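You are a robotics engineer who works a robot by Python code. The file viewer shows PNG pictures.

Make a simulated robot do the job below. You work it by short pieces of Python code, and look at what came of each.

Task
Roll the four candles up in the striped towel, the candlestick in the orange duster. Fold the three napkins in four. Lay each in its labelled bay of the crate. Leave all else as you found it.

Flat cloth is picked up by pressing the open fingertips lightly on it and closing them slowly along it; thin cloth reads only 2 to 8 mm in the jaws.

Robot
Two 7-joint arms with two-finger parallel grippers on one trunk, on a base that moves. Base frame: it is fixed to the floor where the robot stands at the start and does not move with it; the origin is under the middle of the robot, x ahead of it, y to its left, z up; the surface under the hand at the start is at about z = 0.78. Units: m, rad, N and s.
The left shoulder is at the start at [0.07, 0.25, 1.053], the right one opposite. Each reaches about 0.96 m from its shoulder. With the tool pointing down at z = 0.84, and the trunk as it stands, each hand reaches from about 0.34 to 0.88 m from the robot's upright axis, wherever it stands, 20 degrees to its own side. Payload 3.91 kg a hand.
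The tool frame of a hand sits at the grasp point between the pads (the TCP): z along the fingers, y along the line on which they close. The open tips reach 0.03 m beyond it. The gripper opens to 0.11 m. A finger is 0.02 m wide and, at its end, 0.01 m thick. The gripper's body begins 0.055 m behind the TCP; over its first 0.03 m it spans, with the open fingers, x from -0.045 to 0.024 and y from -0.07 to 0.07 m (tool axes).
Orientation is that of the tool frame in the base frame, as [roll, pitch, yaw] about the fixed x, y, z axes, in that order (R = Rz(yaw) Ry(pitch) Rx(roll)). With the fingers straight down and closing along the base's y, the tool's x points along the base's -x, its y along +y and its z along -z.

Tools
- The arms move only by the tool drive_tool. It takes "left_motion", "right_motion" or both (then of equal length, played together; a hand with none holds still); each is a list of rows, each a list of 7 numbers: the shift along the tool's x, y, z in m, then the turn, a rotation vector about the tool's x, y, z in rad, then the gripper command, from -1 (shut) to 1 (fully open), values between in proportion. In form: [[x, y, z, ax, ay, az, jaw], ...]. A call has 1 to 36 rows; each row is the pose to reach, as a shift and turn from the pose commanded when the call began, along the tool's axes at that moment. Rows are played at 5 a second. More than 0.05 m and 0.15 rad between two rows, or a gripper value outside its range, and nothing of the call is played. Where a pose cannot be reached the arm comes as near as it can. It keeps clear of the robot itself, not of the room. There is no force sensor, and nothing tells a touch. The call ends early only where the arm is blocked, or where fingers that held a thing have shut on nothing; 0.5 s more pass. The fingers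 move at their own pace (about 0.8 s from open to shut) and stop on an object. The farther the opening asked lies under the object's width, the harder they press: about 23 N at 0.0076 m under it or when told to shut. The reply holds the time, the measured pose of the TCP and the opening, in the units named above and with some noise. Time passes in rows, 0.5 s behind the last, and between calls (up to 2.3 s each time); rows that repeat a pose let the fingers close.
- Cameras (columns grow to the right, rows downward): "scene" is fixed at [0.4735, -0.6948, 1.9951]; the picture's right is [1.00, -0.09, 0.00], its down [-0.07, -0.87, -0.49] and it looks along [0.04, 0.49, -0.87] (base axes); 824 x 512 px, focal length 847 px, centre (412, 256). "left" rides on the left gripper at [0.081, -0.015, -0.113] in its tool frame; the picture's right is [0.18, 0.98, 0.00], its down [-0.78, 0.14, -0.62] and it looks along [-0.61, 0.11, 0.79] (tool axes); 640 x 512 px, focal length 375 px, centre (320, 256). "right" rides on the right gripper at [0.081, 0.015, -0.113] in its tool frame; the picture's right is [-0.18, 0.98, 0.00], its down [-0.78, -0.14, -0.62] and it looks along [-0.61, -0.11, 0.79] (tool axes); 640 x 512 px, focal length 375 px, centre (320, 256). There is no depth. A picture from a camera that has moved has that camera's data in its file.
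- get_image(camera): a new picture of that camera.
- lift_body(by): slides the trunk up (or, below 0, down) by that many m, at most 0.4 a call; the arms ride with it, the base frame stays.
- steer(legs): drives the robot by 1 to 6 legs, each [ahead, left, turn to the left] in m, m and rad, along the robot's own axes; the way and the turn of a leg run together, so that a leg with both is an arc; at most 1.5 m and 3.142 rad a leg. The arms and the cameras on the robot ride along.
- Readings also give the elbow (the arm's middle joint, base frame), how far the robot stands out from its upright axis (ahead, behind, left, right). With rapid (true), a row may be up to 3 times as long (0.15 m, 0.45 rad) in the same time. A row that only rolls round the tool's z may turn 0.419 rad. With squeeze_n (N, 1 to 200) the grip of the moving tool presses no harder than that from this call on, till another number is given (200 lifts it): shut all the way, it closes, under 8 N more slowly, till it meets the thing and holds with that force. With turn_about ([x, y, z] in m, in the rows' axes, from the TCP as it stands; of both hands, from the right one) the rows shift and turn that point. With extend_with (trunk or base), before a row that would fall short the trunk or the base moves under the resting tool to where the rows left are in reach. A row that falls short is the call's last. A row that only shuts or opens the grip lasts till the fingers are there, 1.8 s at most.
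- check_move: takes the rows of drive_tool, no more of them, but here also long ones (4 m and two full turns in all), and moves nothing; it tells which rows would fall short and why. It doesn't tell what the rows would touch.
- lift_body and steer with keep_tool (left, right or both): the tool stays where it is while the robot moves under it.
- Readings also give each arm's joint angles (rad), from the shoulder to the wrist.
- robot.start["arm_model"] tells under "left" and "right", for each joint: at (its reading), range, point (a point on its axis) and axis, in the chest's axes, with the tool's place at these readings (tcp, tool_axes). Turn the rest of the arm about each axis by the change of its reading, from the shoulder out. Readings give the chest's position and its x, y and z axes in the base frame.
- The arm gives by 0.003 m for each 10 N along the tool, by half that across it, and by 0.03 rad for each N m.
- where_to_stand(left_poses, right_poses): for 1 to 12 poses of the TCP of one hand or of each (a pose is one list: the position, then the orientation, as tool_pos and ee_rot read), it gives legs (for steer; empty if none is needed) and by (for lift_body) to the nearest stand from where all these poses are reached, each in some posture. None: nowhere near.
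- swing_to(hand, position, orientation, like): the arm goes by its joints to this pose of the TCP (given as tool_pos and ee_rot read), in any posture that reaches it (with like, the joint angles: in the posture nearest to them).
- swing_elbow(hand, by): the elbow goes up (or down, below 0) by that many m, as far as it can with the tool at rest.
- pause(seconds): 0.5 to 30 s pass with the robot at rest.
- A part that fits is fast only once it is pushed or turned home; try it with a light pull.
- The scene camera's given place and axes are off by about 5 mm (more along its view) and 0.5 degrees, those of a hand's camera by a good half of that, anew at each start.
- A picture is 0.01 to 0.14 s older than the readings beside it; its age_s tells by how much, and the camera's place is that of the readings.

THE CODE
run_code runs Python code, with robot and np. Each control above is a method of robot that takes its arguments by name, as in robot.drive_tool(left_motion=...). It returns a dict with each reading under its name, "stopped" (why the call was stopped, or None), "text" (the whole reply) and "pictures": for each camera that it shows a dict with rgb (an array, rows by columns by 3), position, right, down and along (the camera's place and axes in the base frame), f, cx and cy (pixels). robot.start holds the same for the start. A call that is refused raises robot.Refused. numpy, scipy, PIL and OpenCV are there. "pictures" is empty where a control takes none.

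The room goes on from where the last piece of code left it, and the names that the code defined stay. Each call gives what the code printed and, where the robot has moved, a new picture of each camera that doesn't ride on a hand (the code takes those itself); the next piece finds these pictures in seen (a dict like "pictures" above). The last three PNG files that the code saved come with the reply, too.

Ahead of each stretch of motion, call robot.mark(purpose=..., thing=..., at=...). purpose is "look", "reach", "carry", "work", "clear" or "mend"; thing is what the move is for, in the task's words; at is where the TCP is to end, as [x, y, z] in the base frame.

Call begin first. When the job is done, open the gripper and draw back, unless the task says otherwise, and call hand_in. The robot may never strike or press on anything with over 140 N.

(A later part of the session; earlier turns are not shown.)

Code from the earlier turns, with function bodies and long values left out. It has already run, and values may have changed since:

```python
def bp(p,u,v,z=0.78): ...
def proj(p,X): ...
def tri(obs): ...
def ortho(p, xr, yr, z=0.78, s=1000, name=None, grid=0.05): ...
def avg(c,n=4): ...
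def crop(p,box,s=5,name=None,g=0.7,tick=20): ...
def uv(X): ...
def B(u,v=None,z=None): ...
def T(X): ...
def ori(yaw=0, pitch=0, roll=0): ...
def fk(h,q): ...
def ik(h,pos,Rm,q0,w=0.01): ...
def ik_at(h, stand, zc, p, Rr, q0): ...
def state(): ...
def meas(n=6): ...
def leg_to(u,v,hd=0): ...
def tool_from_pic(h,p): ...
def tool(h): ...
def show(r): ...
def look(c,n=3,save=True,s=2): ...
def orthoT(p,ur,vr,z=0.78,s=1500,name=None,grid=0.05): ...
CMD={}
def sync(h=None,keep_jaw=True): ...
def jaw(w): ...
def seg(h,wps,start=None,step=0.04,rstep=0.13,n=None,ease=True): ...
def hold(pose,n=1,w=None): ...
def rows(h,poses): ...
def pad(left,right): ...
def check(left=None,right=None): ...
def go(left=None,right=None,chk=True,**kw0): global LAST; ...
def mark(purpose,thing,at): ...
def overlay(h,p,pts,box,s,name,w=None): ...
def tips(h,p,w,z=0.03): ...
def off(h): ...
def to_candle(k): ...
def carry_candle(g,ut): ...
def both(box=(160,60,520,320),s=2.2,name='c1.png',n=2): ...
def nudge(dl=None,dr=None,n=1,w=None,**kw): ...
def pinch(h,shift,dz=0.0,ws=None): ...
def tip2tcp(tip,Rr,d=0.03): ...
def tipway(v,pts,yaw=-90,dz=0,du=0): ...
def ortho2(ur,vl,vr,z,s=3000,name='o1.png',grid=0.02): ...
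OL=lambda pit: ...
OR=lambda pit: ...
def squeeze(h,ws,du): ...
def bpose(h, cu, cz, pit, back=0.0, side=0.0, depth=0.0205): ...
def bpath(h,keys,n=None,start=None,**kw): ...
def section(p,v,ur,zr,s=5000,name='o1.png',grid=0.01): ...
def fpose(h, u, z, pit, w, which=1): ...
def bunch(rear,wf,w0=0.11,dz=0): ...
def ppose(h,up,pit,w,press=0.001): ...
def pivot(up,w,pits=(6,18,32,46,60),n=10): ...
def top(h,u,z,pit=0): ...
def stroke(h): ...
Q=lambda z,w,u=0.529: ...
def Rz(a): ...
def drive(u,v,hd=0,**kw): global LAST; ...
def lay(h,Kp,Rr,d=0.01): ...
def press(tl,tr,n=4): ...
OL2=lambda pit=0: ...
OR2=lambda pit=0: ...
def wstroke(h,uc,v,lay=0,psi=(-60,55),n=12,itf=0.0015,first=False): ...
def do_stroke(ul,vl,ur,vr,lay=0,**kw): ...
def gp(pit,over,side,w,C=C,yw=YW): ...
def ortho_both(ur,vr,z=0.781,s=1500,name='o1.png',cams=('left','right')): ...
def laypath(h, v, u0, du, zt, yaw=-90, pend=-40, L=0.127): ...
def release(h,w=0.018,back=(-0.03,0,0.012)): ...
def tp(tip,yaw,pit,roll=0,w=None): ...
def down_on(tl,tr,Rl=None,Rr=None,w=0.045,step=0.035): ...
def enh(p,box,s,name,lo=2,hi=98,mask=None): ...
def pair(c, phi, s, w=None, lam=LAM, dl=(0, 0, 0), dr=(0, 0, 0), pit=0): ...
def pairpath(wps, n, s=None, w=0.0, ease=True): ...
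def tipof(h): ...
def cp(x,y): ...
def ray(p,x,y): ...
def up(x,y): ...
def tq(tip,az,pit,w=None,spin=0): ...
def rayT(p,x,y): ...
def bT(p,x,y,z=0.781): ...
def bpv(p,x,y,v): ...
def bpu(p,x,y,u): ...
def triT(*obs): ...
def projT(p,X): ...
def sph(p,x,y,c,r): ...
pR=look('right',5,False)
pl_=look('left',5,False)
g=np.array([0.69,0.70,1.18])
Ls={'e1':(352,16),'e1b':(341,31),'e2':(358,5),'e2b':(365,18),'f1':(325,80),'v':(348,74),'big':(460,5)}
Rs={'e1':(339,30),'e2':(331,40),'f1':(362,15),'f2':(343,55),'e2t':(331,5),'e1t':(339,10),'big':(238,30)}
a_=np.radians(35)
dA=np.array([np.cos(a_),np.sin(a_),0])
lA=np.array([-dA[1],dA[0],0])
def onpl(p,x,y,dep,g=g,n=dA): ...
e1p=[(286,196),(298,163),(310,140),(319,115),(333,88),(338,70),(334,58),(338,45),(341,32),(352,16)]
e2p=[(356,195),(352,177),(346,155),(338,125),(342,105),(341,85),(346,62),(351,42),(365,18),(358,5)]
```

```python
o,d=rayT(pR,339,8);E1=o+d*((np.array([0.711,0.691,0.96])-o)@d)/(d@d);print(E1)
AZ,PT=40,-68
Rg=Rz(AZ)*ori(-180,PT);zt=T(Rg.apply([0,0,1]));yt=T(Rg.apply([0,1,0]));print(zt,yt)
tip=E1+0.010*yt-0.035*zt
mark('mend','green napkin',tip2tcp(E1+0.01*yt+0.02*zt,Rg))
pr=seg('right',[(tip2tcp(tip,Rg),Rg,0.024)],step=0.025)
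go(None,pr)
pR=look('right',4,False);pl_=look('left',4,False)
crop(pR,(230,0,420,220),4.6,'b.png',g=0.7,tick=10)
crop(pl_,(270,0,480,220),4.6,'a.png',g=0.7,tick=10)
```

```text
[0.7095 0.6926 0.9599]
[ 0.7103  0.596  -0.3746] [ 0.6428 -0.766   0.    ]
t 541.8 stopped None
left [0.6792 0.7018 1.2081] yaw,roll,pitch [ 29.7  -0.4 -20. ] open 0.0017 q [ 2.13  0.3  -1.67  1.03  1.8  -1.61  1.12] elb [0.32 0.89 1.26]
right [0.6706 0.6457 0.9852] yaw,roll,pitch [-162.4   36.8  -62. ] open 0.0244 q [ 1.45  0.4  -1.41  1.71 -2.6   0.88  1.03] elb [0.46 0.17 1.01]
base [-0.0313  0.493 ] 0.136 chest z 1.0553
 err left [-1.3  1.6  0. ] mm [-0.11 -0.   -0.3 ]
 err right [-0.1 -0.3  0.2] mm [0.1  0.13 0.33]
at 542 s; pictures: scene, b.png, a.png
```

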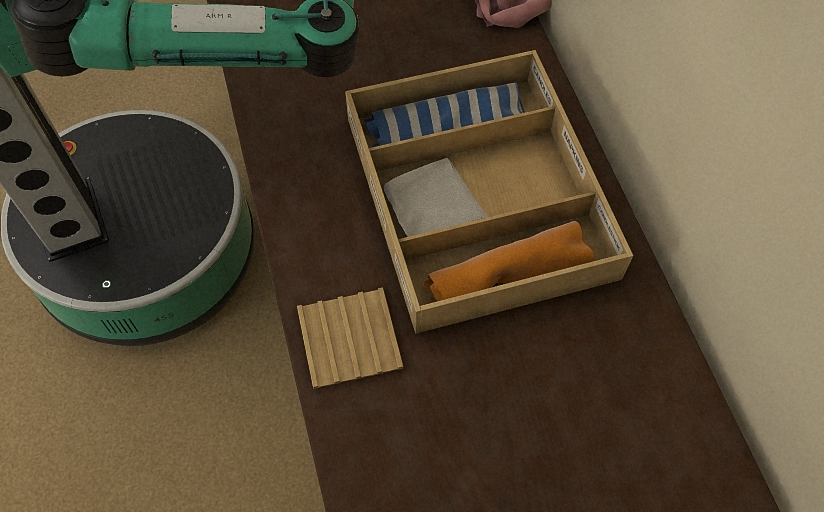

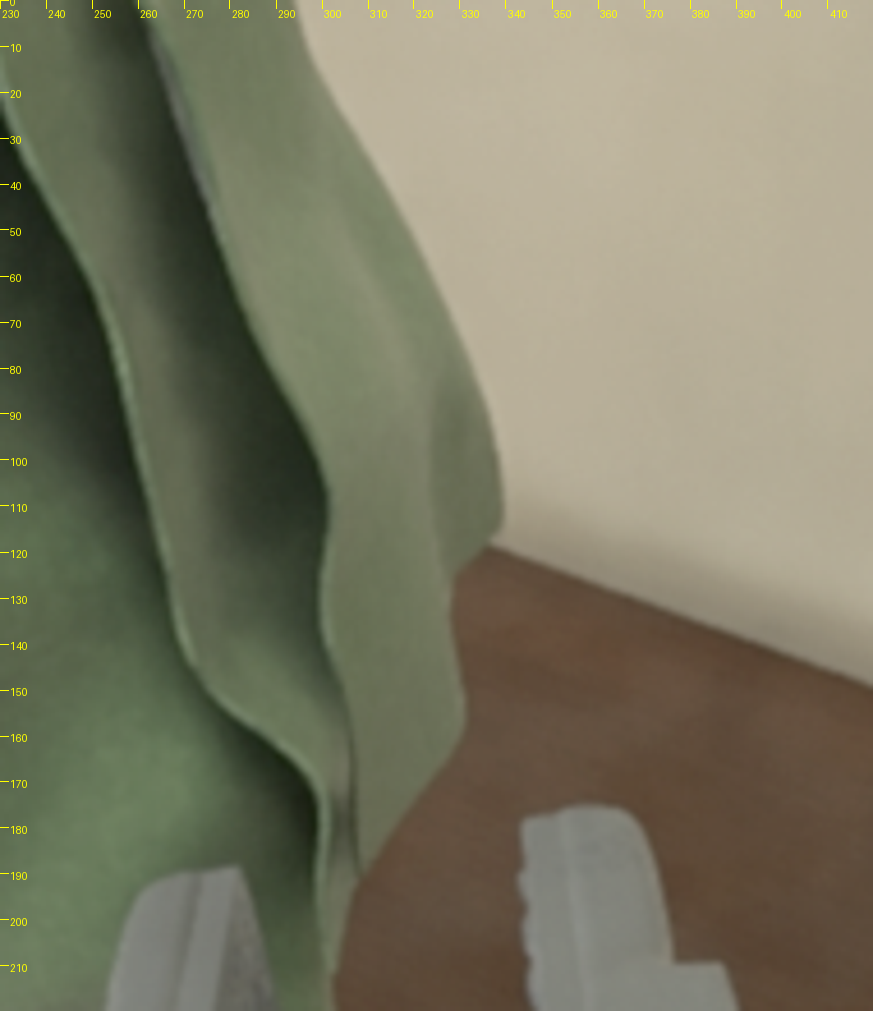

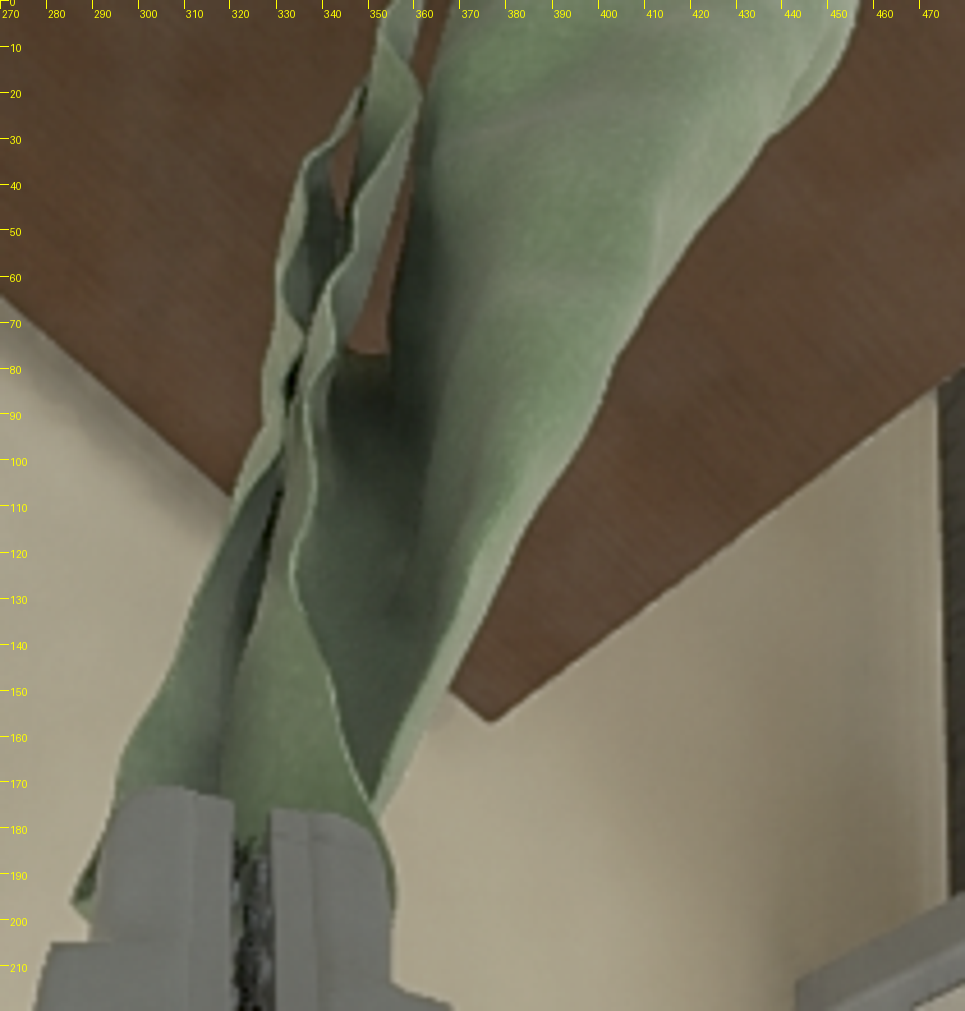

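```python
pR=look('right',4,False);pl_=look('left',4,False)
crop(pR,(200,0,420,240),4.2,'b.png',g=0.7,tick=10)
crop(pl_,(290,0,420,130),7,'a.png',g=0.7,tick=10)
print(CMD['right'][0],tipof('right'),tipof('left'))
```

```text
[0.6697 0.6462 0.9843] [0.6908 0.6639 0.9732] [0.689  0.7017 1.1799]
at 542 s; pictures: b.png, a.png
```

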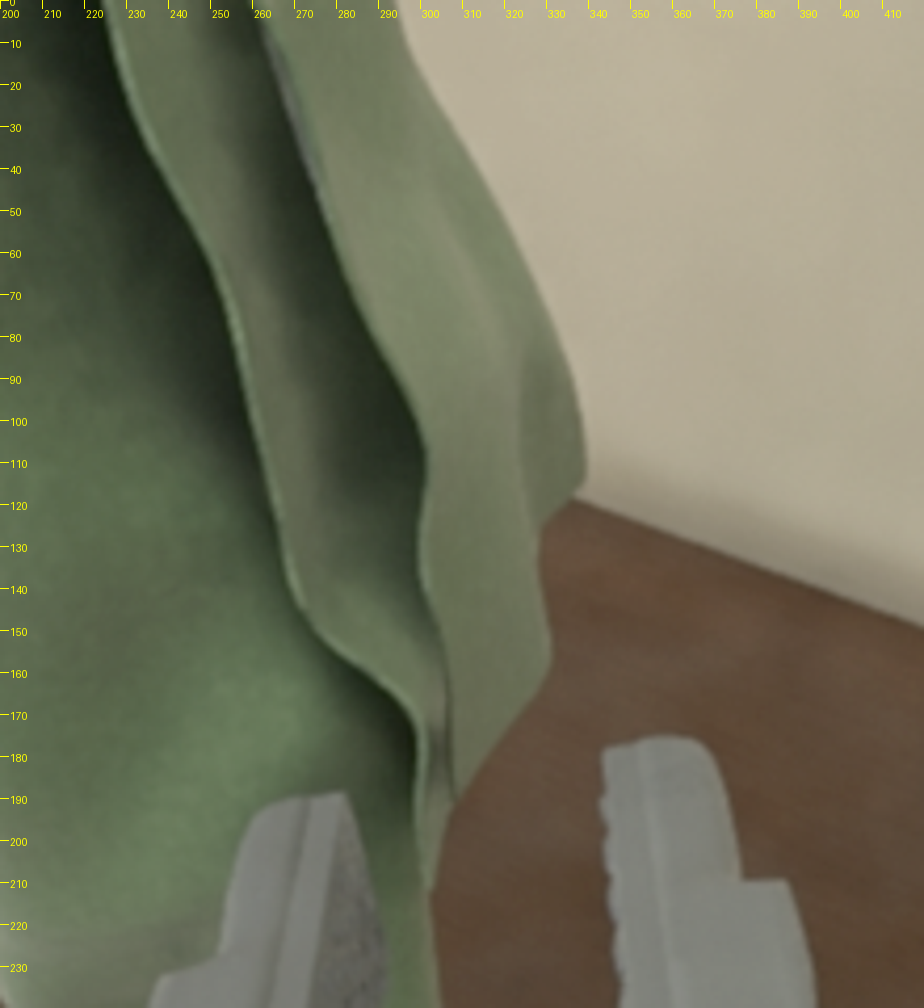

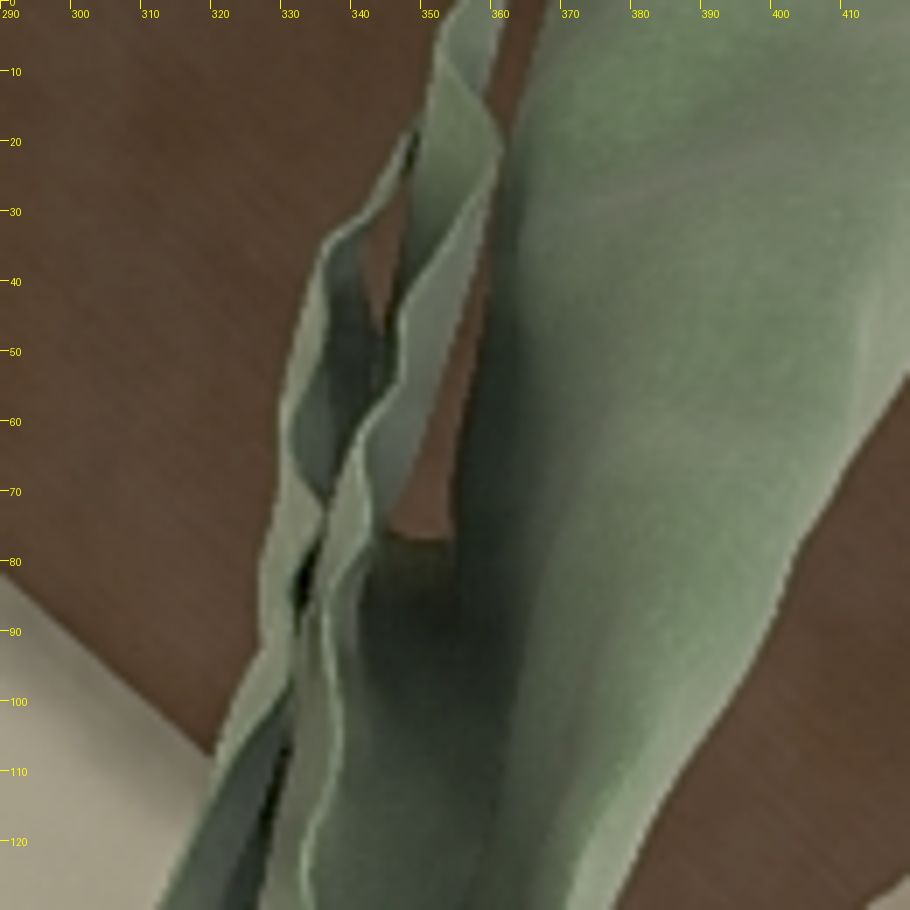

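```python
tr=tipof('right');xt=T(Rg.apply([1,0,0]))
def onR(a,b):
    X,e=triT((pl_,*a),(pR,*b));o,d=rayT(pR,*b);return o+d*((X-o)@d)/(d@d),e[0]
Q={}
for nm,a,b in [('e1 bend',(336,35),(301,105)),('e1 mid',(342,30),(300,138)),('e1 end',(348,19),(308,190)),('e1 up',(336,50),(278,55)),('e2 bend',(361,21),(270,143)),('e2 b2',(353,9),(300,172)),('e2 up',(347,44),(251,63))]:
    X,e=onR(a,b);Q[nm]=X;print(nm,X.round(3),'x,y,z tool',np.round([(X-tr)@xt,(X-tr)@yt,(X-tr)@zt],4),round(e,4),np.linalg.norm(X-g).round(3))
```

```text
e1 bend [0.713 0.683 1.002] x,y,z tool [ 0.0374 -0.0009  0.0165] 0.0001 0.18
e1 mid [0.711 0.688 0.983] x,y,z tool [ 0.021  -0.0053  0.0251] 0.0018 0.198
e1 end [0.71  0.692 0.945] x,y,z tool [-0.0136 -0.0091  0.0406] 0.0054 0.236
e1 up [0.711 0.687 1.024] x,y,z tool [ 0.058  -0.0047  0.0092] 0.0004 0.158
e2 bend [0.698 0.692 0.99 ] x,y,z tool [ 0.0246 -0.0173  0.0153] 0.0001 0.19
e2 b2 [0.703 0.685 0.97 ] x,y,z tool [ 0.006  -0.0084  0.0221] 0.0002 0.21
e2 up [0.701 0.69  1.026] x,y,z tool [ 0.0583 -0.0137  0.0024] 0.0 0.154
at 542 s; pictures: none, as the robot has not moved
```

```python
p0=CMD['right'][0].copy()
a=p0+0.033*xt+0.0052*yt
pr=seg('right',[(a-0.002*zt,Rg,0.024)],n=2,ease=False)
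pr+=seg('right',[(a+0.040*zt,Rg,0.024)],start=pr[-1],n=4,ease=False)
go(None,pr)
pR=look('right',2,False);pl_=look('left',2,False)
crop(pR,(200,20,420,260),4.2,'b.png',g=0.7,tick=10)
crop(pl_,(280,0,420,130),7,'a.png',g=0.7,tick=10)
```

```text
t 544.0 stopped None
left [0.6789 0.7023 1.2084] yaw,roll,pitch [ 29.7  -0.4 -20. ] open 0.0017 q [ 2.14  0.3  -1.67  1.03  1.8  -1.61  1.12] elb [0.32 0.89 1.26]
right [0.7112 0.6743 1.0005] yaw,roll,pitch [-162.4   36.9  -61.9] open 0.0244 q [ 1.5   0.3  -1.42  1.52 -2.52  0.81  0.96] elb [0.47 0.21 1.03]
base [-0.0313  0.493 ] 0.136 chest z 1.0535
 err left [-0.9  2.5 -0.1] mm [-0.14  0.02 -0.31]
 err right [-0.5  0.6 -0.4] mm [0.09 0.17 0.33]
at 545 s; pictures: scene, b.png, a.png
```

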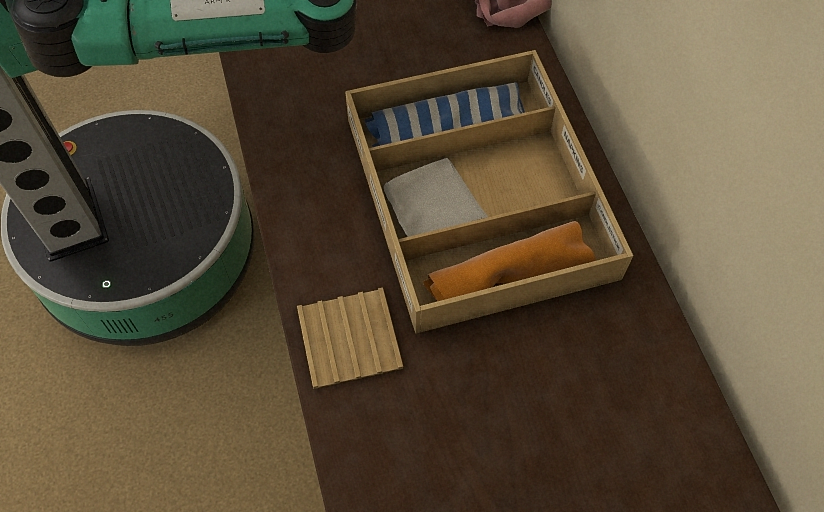

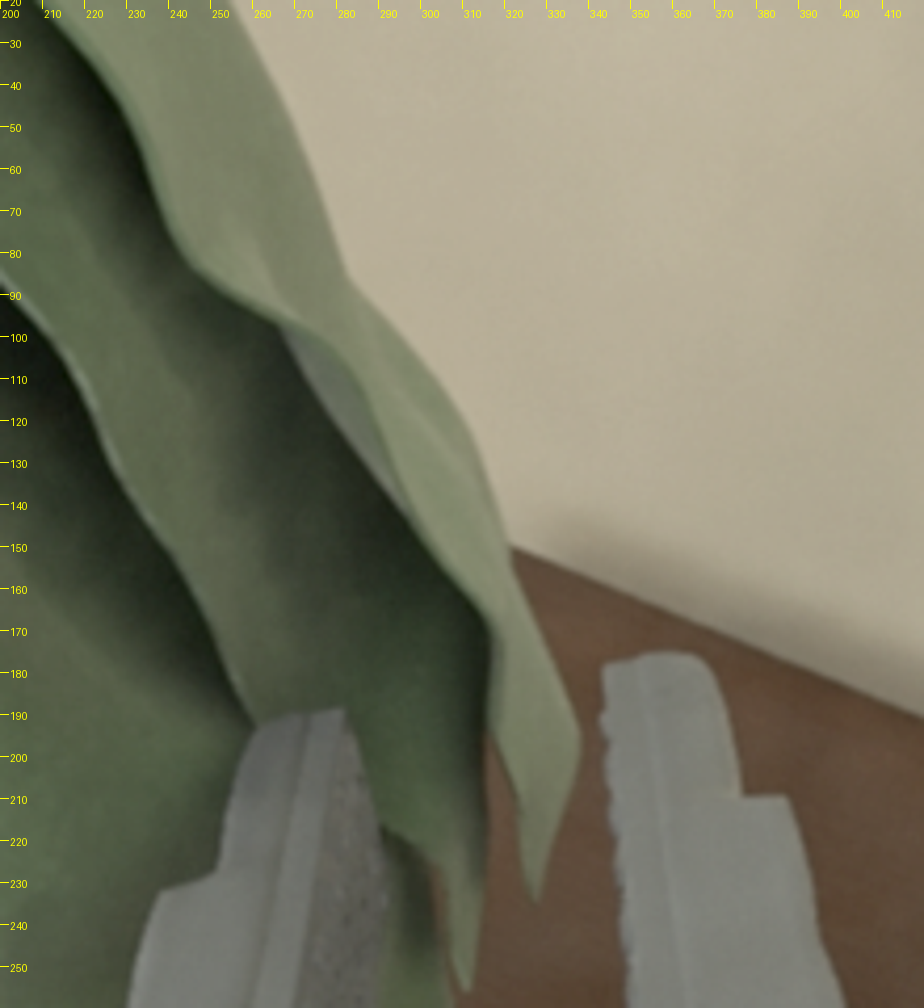

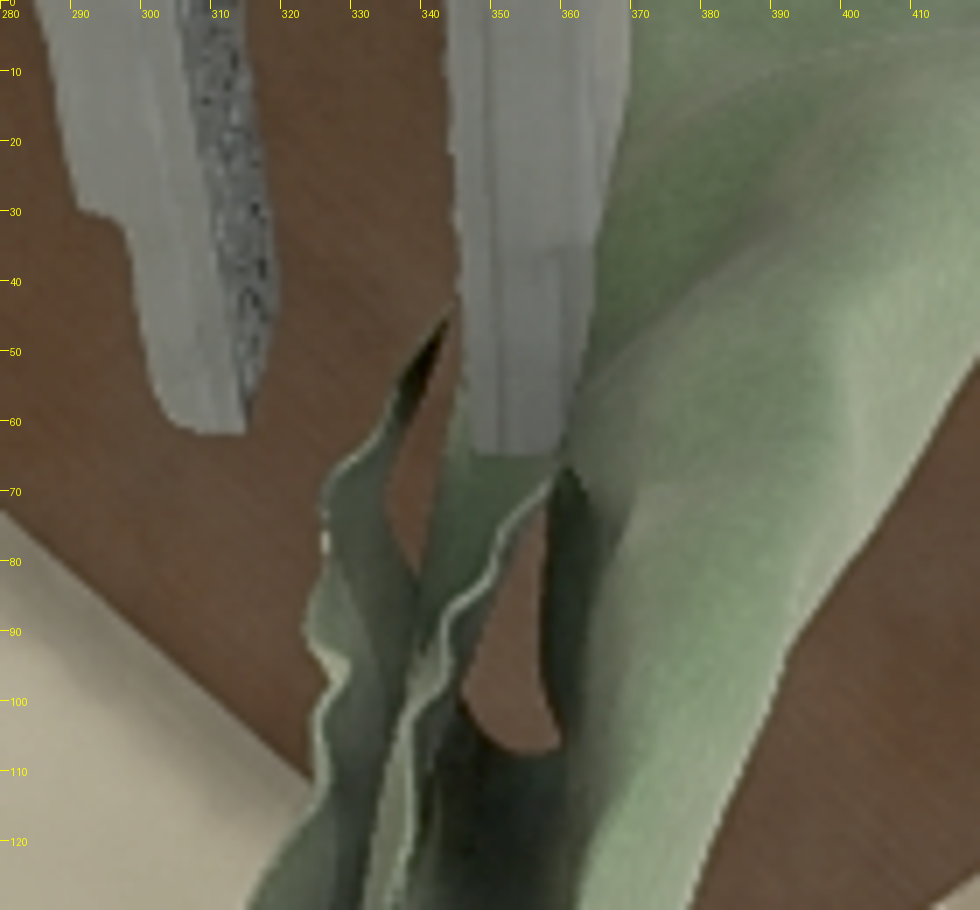

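```python
pR=look('right',4,False);pl_=look('left',4,False)
crop(pR,(240,130,400,290),6,'b.png',g=0.7,tick=10)
crop(pl_,(290,10,400,110),9,'a.png',g=0.7,tick=10)
tr=tipof('right');print(tr)
for nm,a,b in [('e1 bend',(326,69),(317,168)),('e1 end',(344,44),(328,235)),('e1 mid',(335,60),(317,192)),('Lfinger',(347.5,65),(282,189)),('Rfinger',(315,62),(343,178))]:
    X,e=onR(a,b);Q[nm]=X;print(nm,X.round(3),'x,y,z tool',np.round([(X-tr)@xt,(X-tr)@yt,(X-tr)@zt],4),round(e,4),np.linalg.norm(X-g).round(3))
```

```text
[0.7317 0.6925 0.9884]
e1 bend [0.737 0.694 1.005] x,y,z tool [ 0.0174  0.0022 -0.0018] 0.0005 0.181
e1 end [0.739 0.701 0.947] x,y,z tool [-0.0346 -0.0018  0.0255] 0.0003 0.238
e1 mid [0.736 0.697 0.989] x,y,z tool [ 0.0026 -0.0006  0.006 ] 0.0012 0.197
Lfinger [0.725 0.706 0.998] x,y,z tool [ 0.01   -0.0142 -0.0004] 0.0001 0.186
Rfinger [0.741 0.685 1.   ] x,y,z tool [ 0.0113  0.0119 -0.002 ] 0.0002 0.188
at 545 s; pictures: b.png, a.png
```

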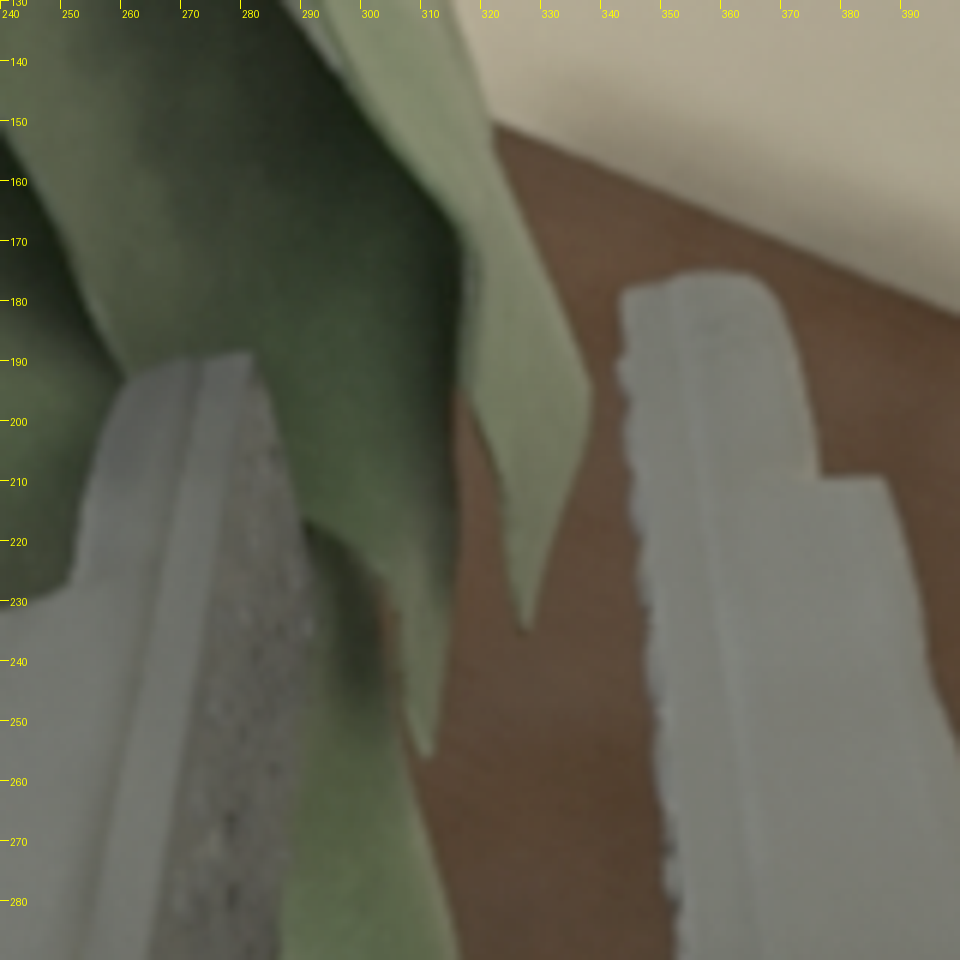

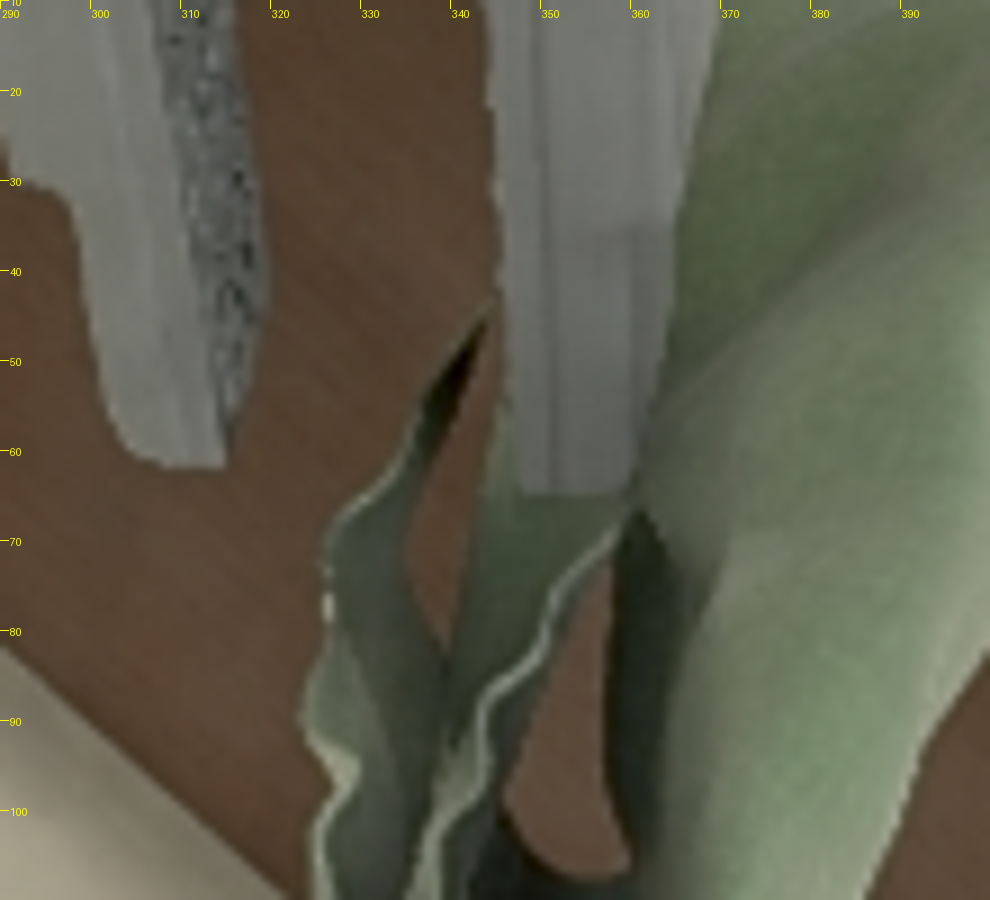

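```python
AZ=32;Rg=Rz(AZ)*ori(-180,PT);zt=T(Rg.apply([0,0,1]));yt=T(Rg.apply([0,1,0]));xt=T(Rg.apply([1,0,0]))
mid=np.array([0.7065,0.6875,1.003])   # middle of the gap at rest
tip=mid+0.019*yt-0.014*zt
pr=seg('right',[(tip2tcp(tip,Rg),Rg,0.024)],n=5)
go(None,pr)
```

```text
t 546.5 stopped None
left [0.6792 0.7025 1.2082] yaw,roll,pitch [ 29.8  -0.4 -20. ] open 0.0017 q [ 2.14  0.3  -1.67  1.03  1.8  -1.61  1.12] elb [0.32 0.89 1.26]
right [0.6823 0.6494 1.0199] yaw,roll,pitch [-166.8   29.6  -64.4] open 0.0244 q [ 1.5   0.34 -1.38  1.67 -2.62  1.04  1.1 ] elb [0.47 0.19 1.03]
base [-0.0313  0.493 ] 0.136 chest z 1.0534
 err left [-0.9  2.4 -0.1] mm [-0.13  0.03 -0.31]
 err right [-0.2 -0.   0. ] mm [0.1  0.16 0.3 ]
at 547 s; pictures: scene
```

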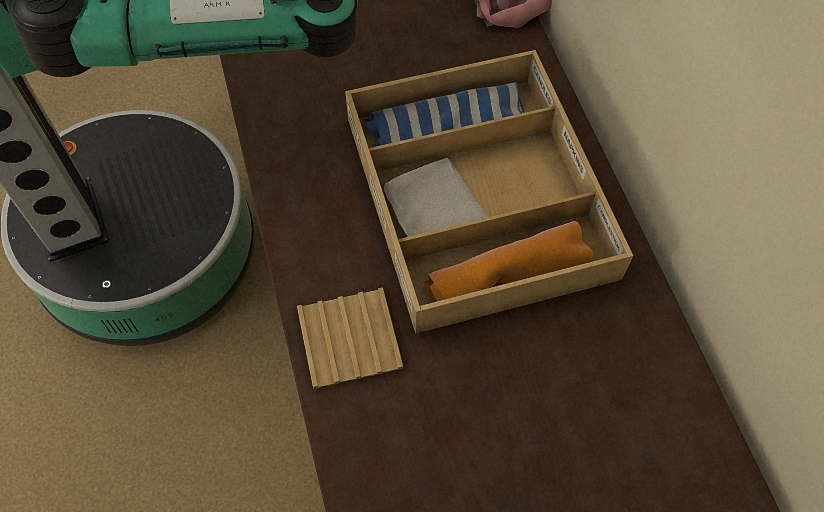

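```python
pR=look('right',4,False);pl_=look('left',4,False)
crop(pR,(200,60,400,290),4.2,'b.png',g=0.7,tick=10)
crop(pl_,(280,0,400,110),8,'a.png',g=0.7,tick=10)
```

```text
at 548 s; pictures: b.png, a.png
```

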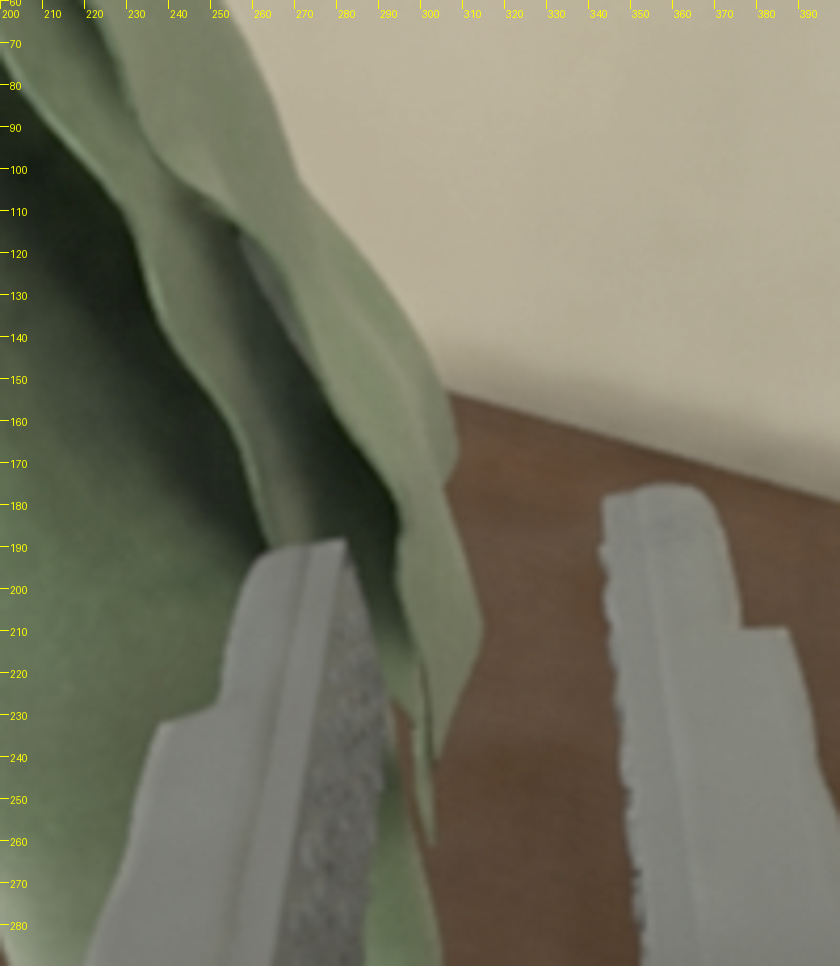

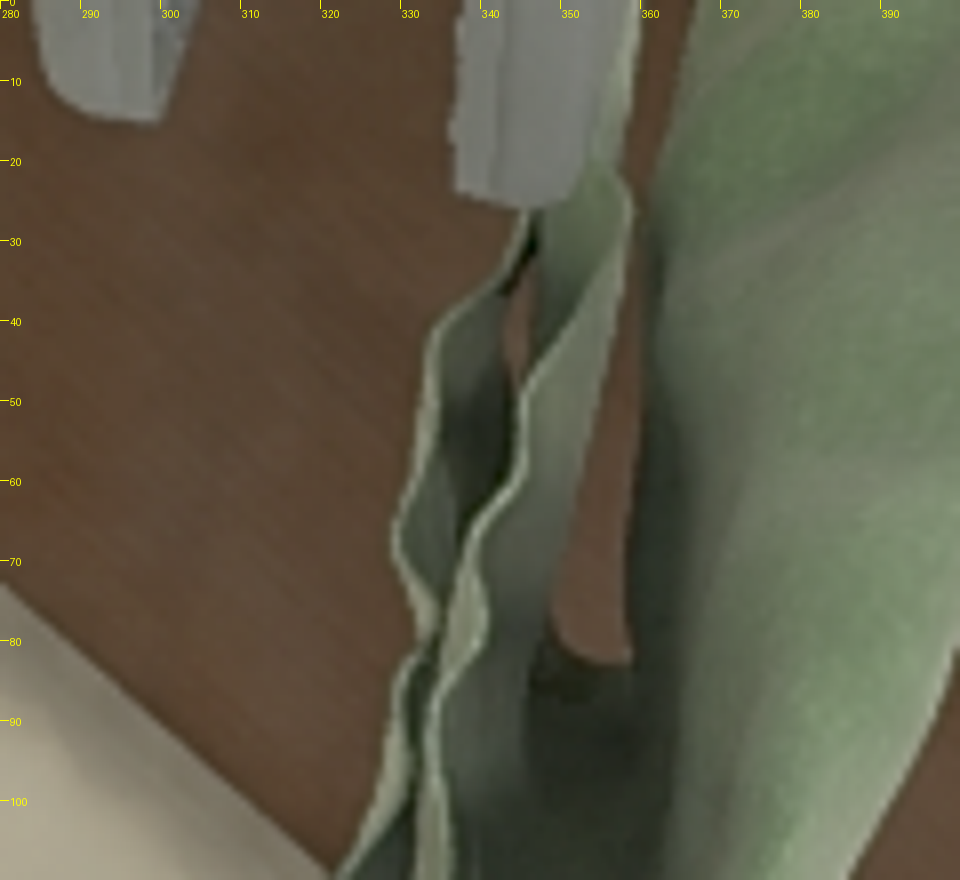

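```python
tr=tipof('right');print(tr)
for nm,a,b in [('e1 bend',(334,42),(295,183)),('e1 mid',(341,37),(294,198)),('e2 bend',(359,25),(268,205)),('e2 up',(345,50),(256,160)),('e2 x',(353,36),(263,185)),('Lfinger in',(337,24),(282,189)),('Lfinger out',(351,25),(263,191)),('Rfinger',(300,15),(343,178))]:
    X,e=onR(a,b);Q[nm]=X;print(nm,X.round(3),'x,y,z tool',np.round([(X-tr)@xt,(X-tr)@yt,(X-tr)@zt],4),round(e,4))
```

```text
[0.7052 0.6646 1.0082]
e1 bend [0.717 0.687 0.999] x,y,z tool [-0.0001 -0.0123  0.0238] 0.0006
e1 mid [0.716 0.69  0.987] x,y,z tool [-0.0108 -0.0156  0.0288] 0.0006
e2 bend [0.7   0.691 1.001] x,y,z tool [-0.0032 -0.0254  0.0119] 0.0018
e2 up [0.705 0.692 1.026] x,y,z tool [ 0.0215 -0.0233  0.0069] 0.0001
e2 x [0.702 0.692 1.013] x,y,z tool [ 0.0085 -0.0242  0.0094] 0.0013
Lfinger in [0.7   0.678 1.019] x,y,z tool [ 0.0105 -0.014  -0.0014] 0.0004
Lfinger out [0.696 0.685 1.019] x,y,z tool [ 0.011  -0.0221 -0.0015] 0.0014
Rfinger [0.713 0.655 1.021] x,y,z tool [ 0.0119  0.0119 -0.0033] 0.0005
at 548 s; pictures: none, as the robot has not moved
```

```python
p0=CMD['right'][0].copy()
pr=[[p0+0.003*yt+0.003*xt+0.004*zt,Rg,0.024],[p0+0.003*yt+0.003*xt+0.012*zt,Rg,0.024],[p0+0.002*yt+0.003*xt+0.019*zt,Rg,0.024],[p0-0.002*yt+0.003*xt+0.021*zt,Rg,0.024],[p0-0.006*yt+0.003*xt+0.022*zt,Rg,0.024]]
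go(None,pr)
pR=look('right',3,False);pl_=look('left',3,False)
crop(pR,(200,60,400,290),4.2,'b.png',g=0.7,tick=10)
crop(pl_,(280,0,400,110),8,'a.png',g=0.7,tick=10)
```

```text
t 549.2 stopped None
left [0.679  0.7024 1.2083] yaw,roll,pitch [ 29.8  -0.4 -20. ] open 0.0017 q [ 2.14  0.3  -1.67  1.03  1.8  -1.61  1.12] elb [0.32 0.89 1.26]
right [0.6969 0.6663 1.0145] yaw,roll,pitch [-166.8   29.6  -64.4] open 0.0244 q [ 1.5   0.29 -1.38  1.59 -2.62  1.01  1.09] elb [0.47 0.21 1.03]
base [-0.0313  0.493 ] 0.136 chest z 1.0534
 err left [-0.9  2.5 -0.1] mm [-0.14  0.02 -0.31]
 err right [-0.6  0.1 -0.2] mm [0.1  0.16 0.33]
at 550 s; pictures: scene, b.png, a.png
```

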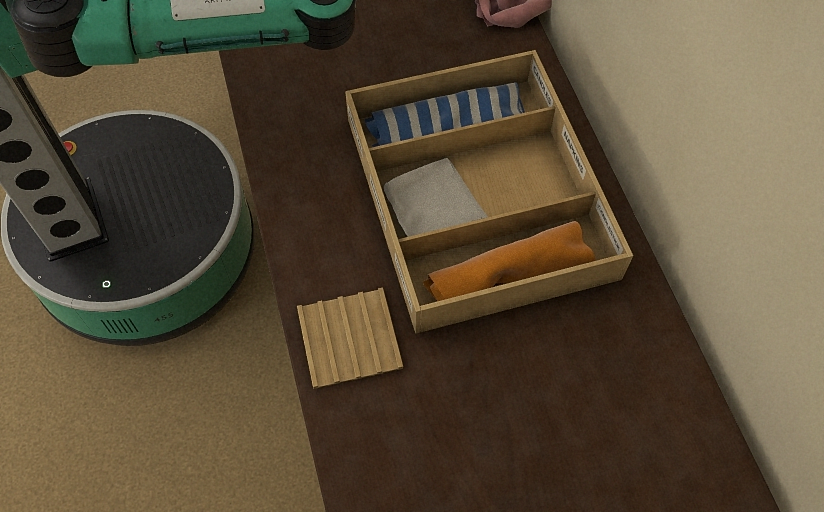

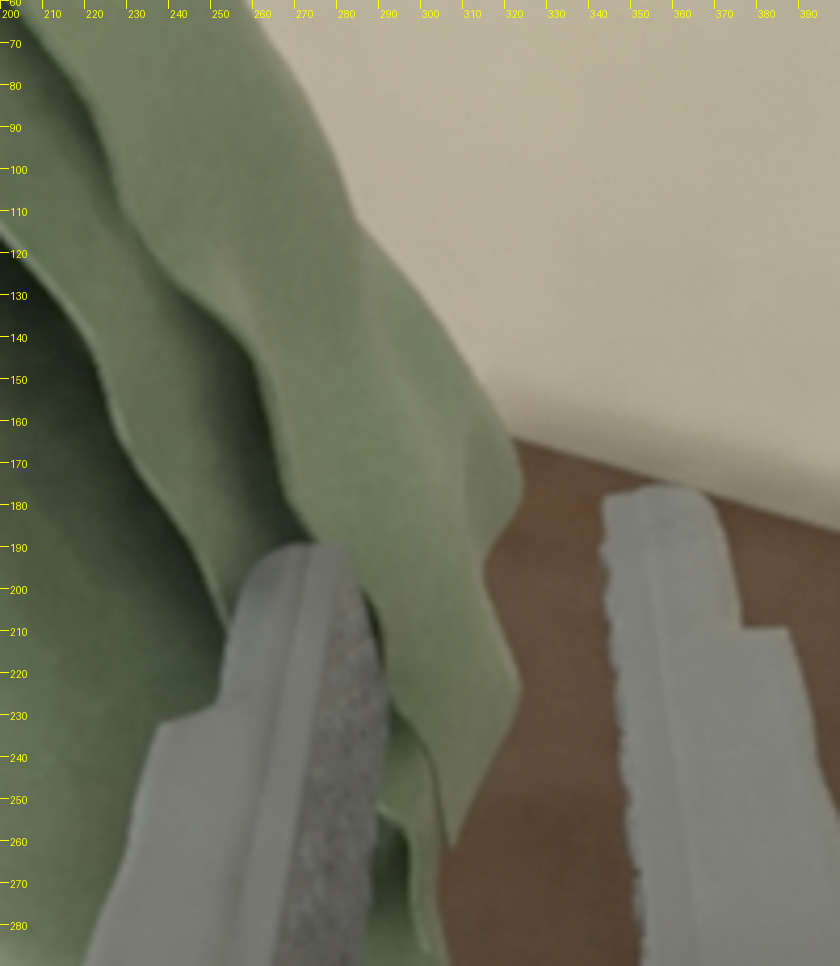

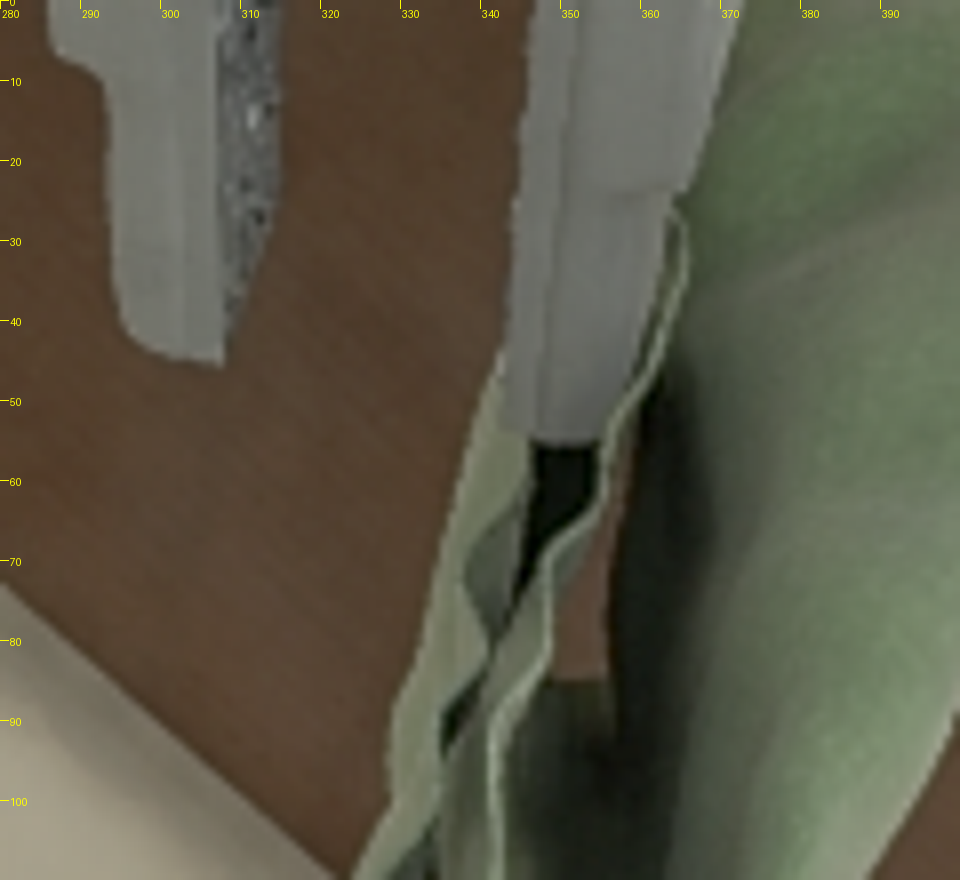

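```python
p0=CMD['right'][0].copy()
pr=[[p0-0.004*zt-0.001*xt,Rg,0.024],[p0-0.007*zt-0.003*xt-0.001*yt,Rg,0.024]]
go(None,pr)
pR=look('right',3,False);pl_=look('left',3,False)
crop(pR,(200,60,400,290),4.2,'b.png',g=0.7,tick=10)
crop(pl_,(280,0,400,110),8,'a.png',g=0.7,tick=10)
```

```text
t 550.6 stopped None
left [0.6791 0.7023 1.2082] yaw,roll,pitch [ 29.8  -0.4 -20. ] open 0.0017 q [ 2.13  0.3  -1.67  1.03  1.8  -1.61  1.12] elb [0.32 0.89 1.26]
right [0.6907 0.6635 1.0138] yaw,roll,pitch [-166.8   29.6  -64.4] open 0.0244 q [ 1.5   0.3  -1.39  1.62 -2.63  1.02  1.11] elb [0.47 0.21 1.03]
base [-0.0313  0.493 ] 0.136 chest z 1.0556
 err left [-1.   2.3 -0. ] mm [-0.13  0.02 -0.32]
 err right [-0.3  0.7 -0.5] mm [0.08 0.18 0.26]
at 551 s; pictures: scene, b.png, a.png
```

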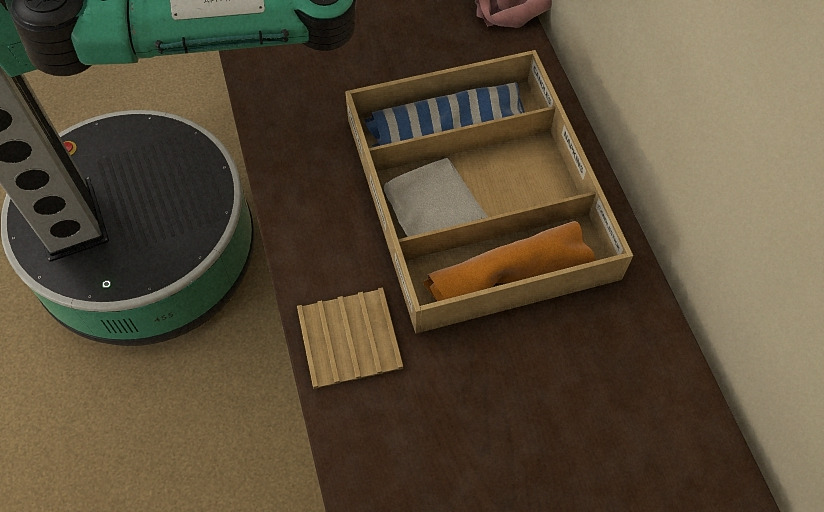

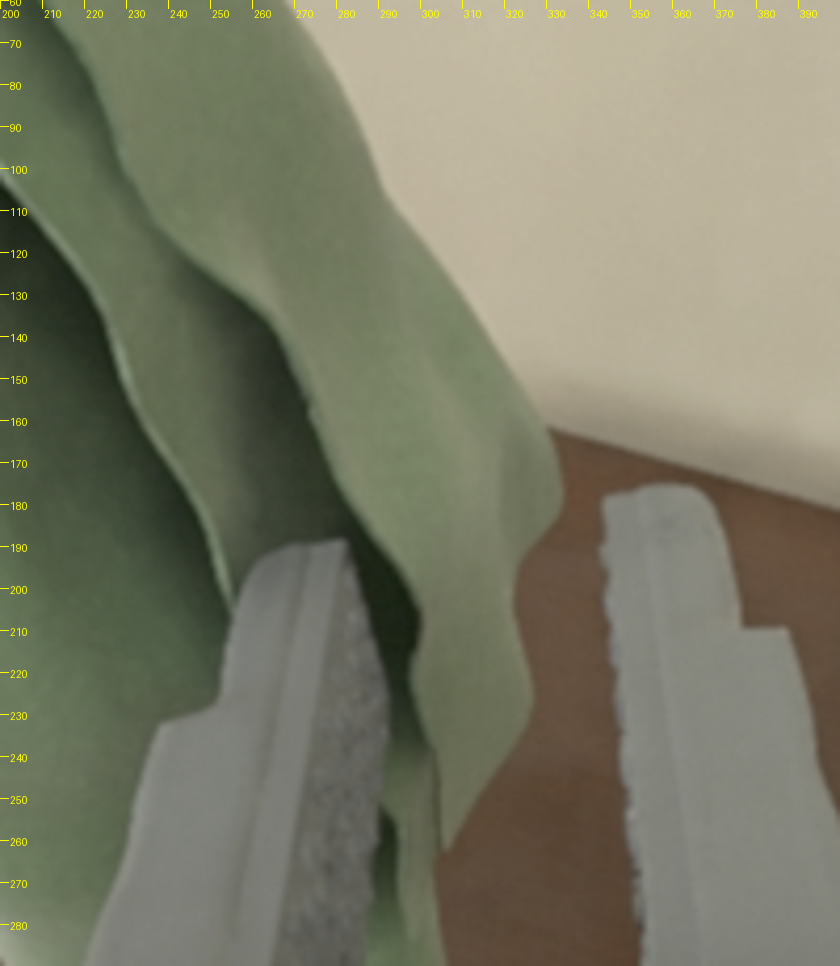

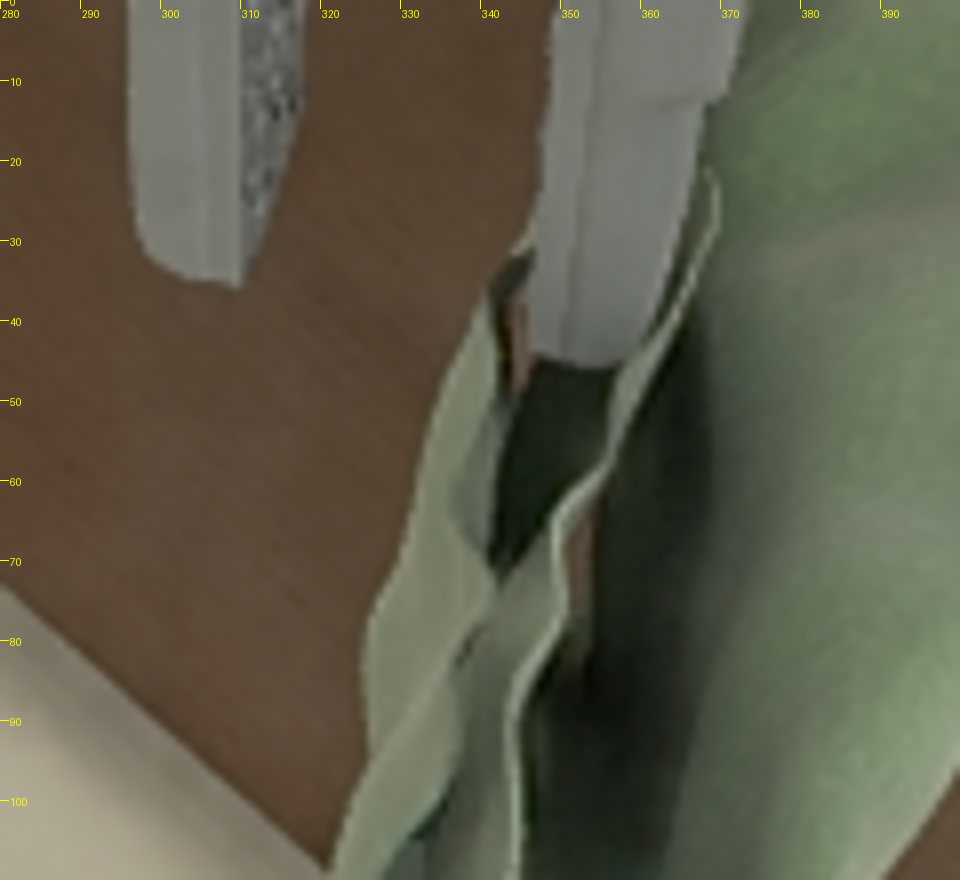

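```python
p0=CMD['right'][0].copy()
pr=[[p0+k*zt-0.12*k*xt+0.1*max(0,k-0.01)*yt,Rg,0.024] for k in (0.005,0.012,0.019,0.024)]
go(None,pr)
pR=look('right',3,False);pl_=look('left',3,False)
crop(pR,(200,90,400,320),4.2,'b.png',g=0.7,tick=10)
crop(pl_,(280,0,400,110),8,'a.png',g=0.7,tick=10)
```

```text
t 552.0 stopped None
left [0.6791 0.7025 1.2082] yaw,roll,pitch [ 29.8  -0.4 -20. ] open 0.0017 q [ 2.13  0.3  -1.67  1.03  1.8  -1.61  1.12] elb [0.32 0.89 1.26]
right [0.709  0.6735 1.0033] yaw,roll,pitch [-166.7   29.7  -64.3] open 0.0244 q [ 1.48  0.27 -1.4   1.54 -2.64  0.97  1.09] elb [0.47 0.22 1.02]
base [-0.0313  0.493 ] 0.136 chest z 1.0556
 err left [-1.   2.5 -0.1] mm [-0.14  0.02 -0.32]
 err right [-0.3  0.5  0. ] mm [0.1  0.17 0.33]
at 552 s; pictures: scene, b.png, a.png
```

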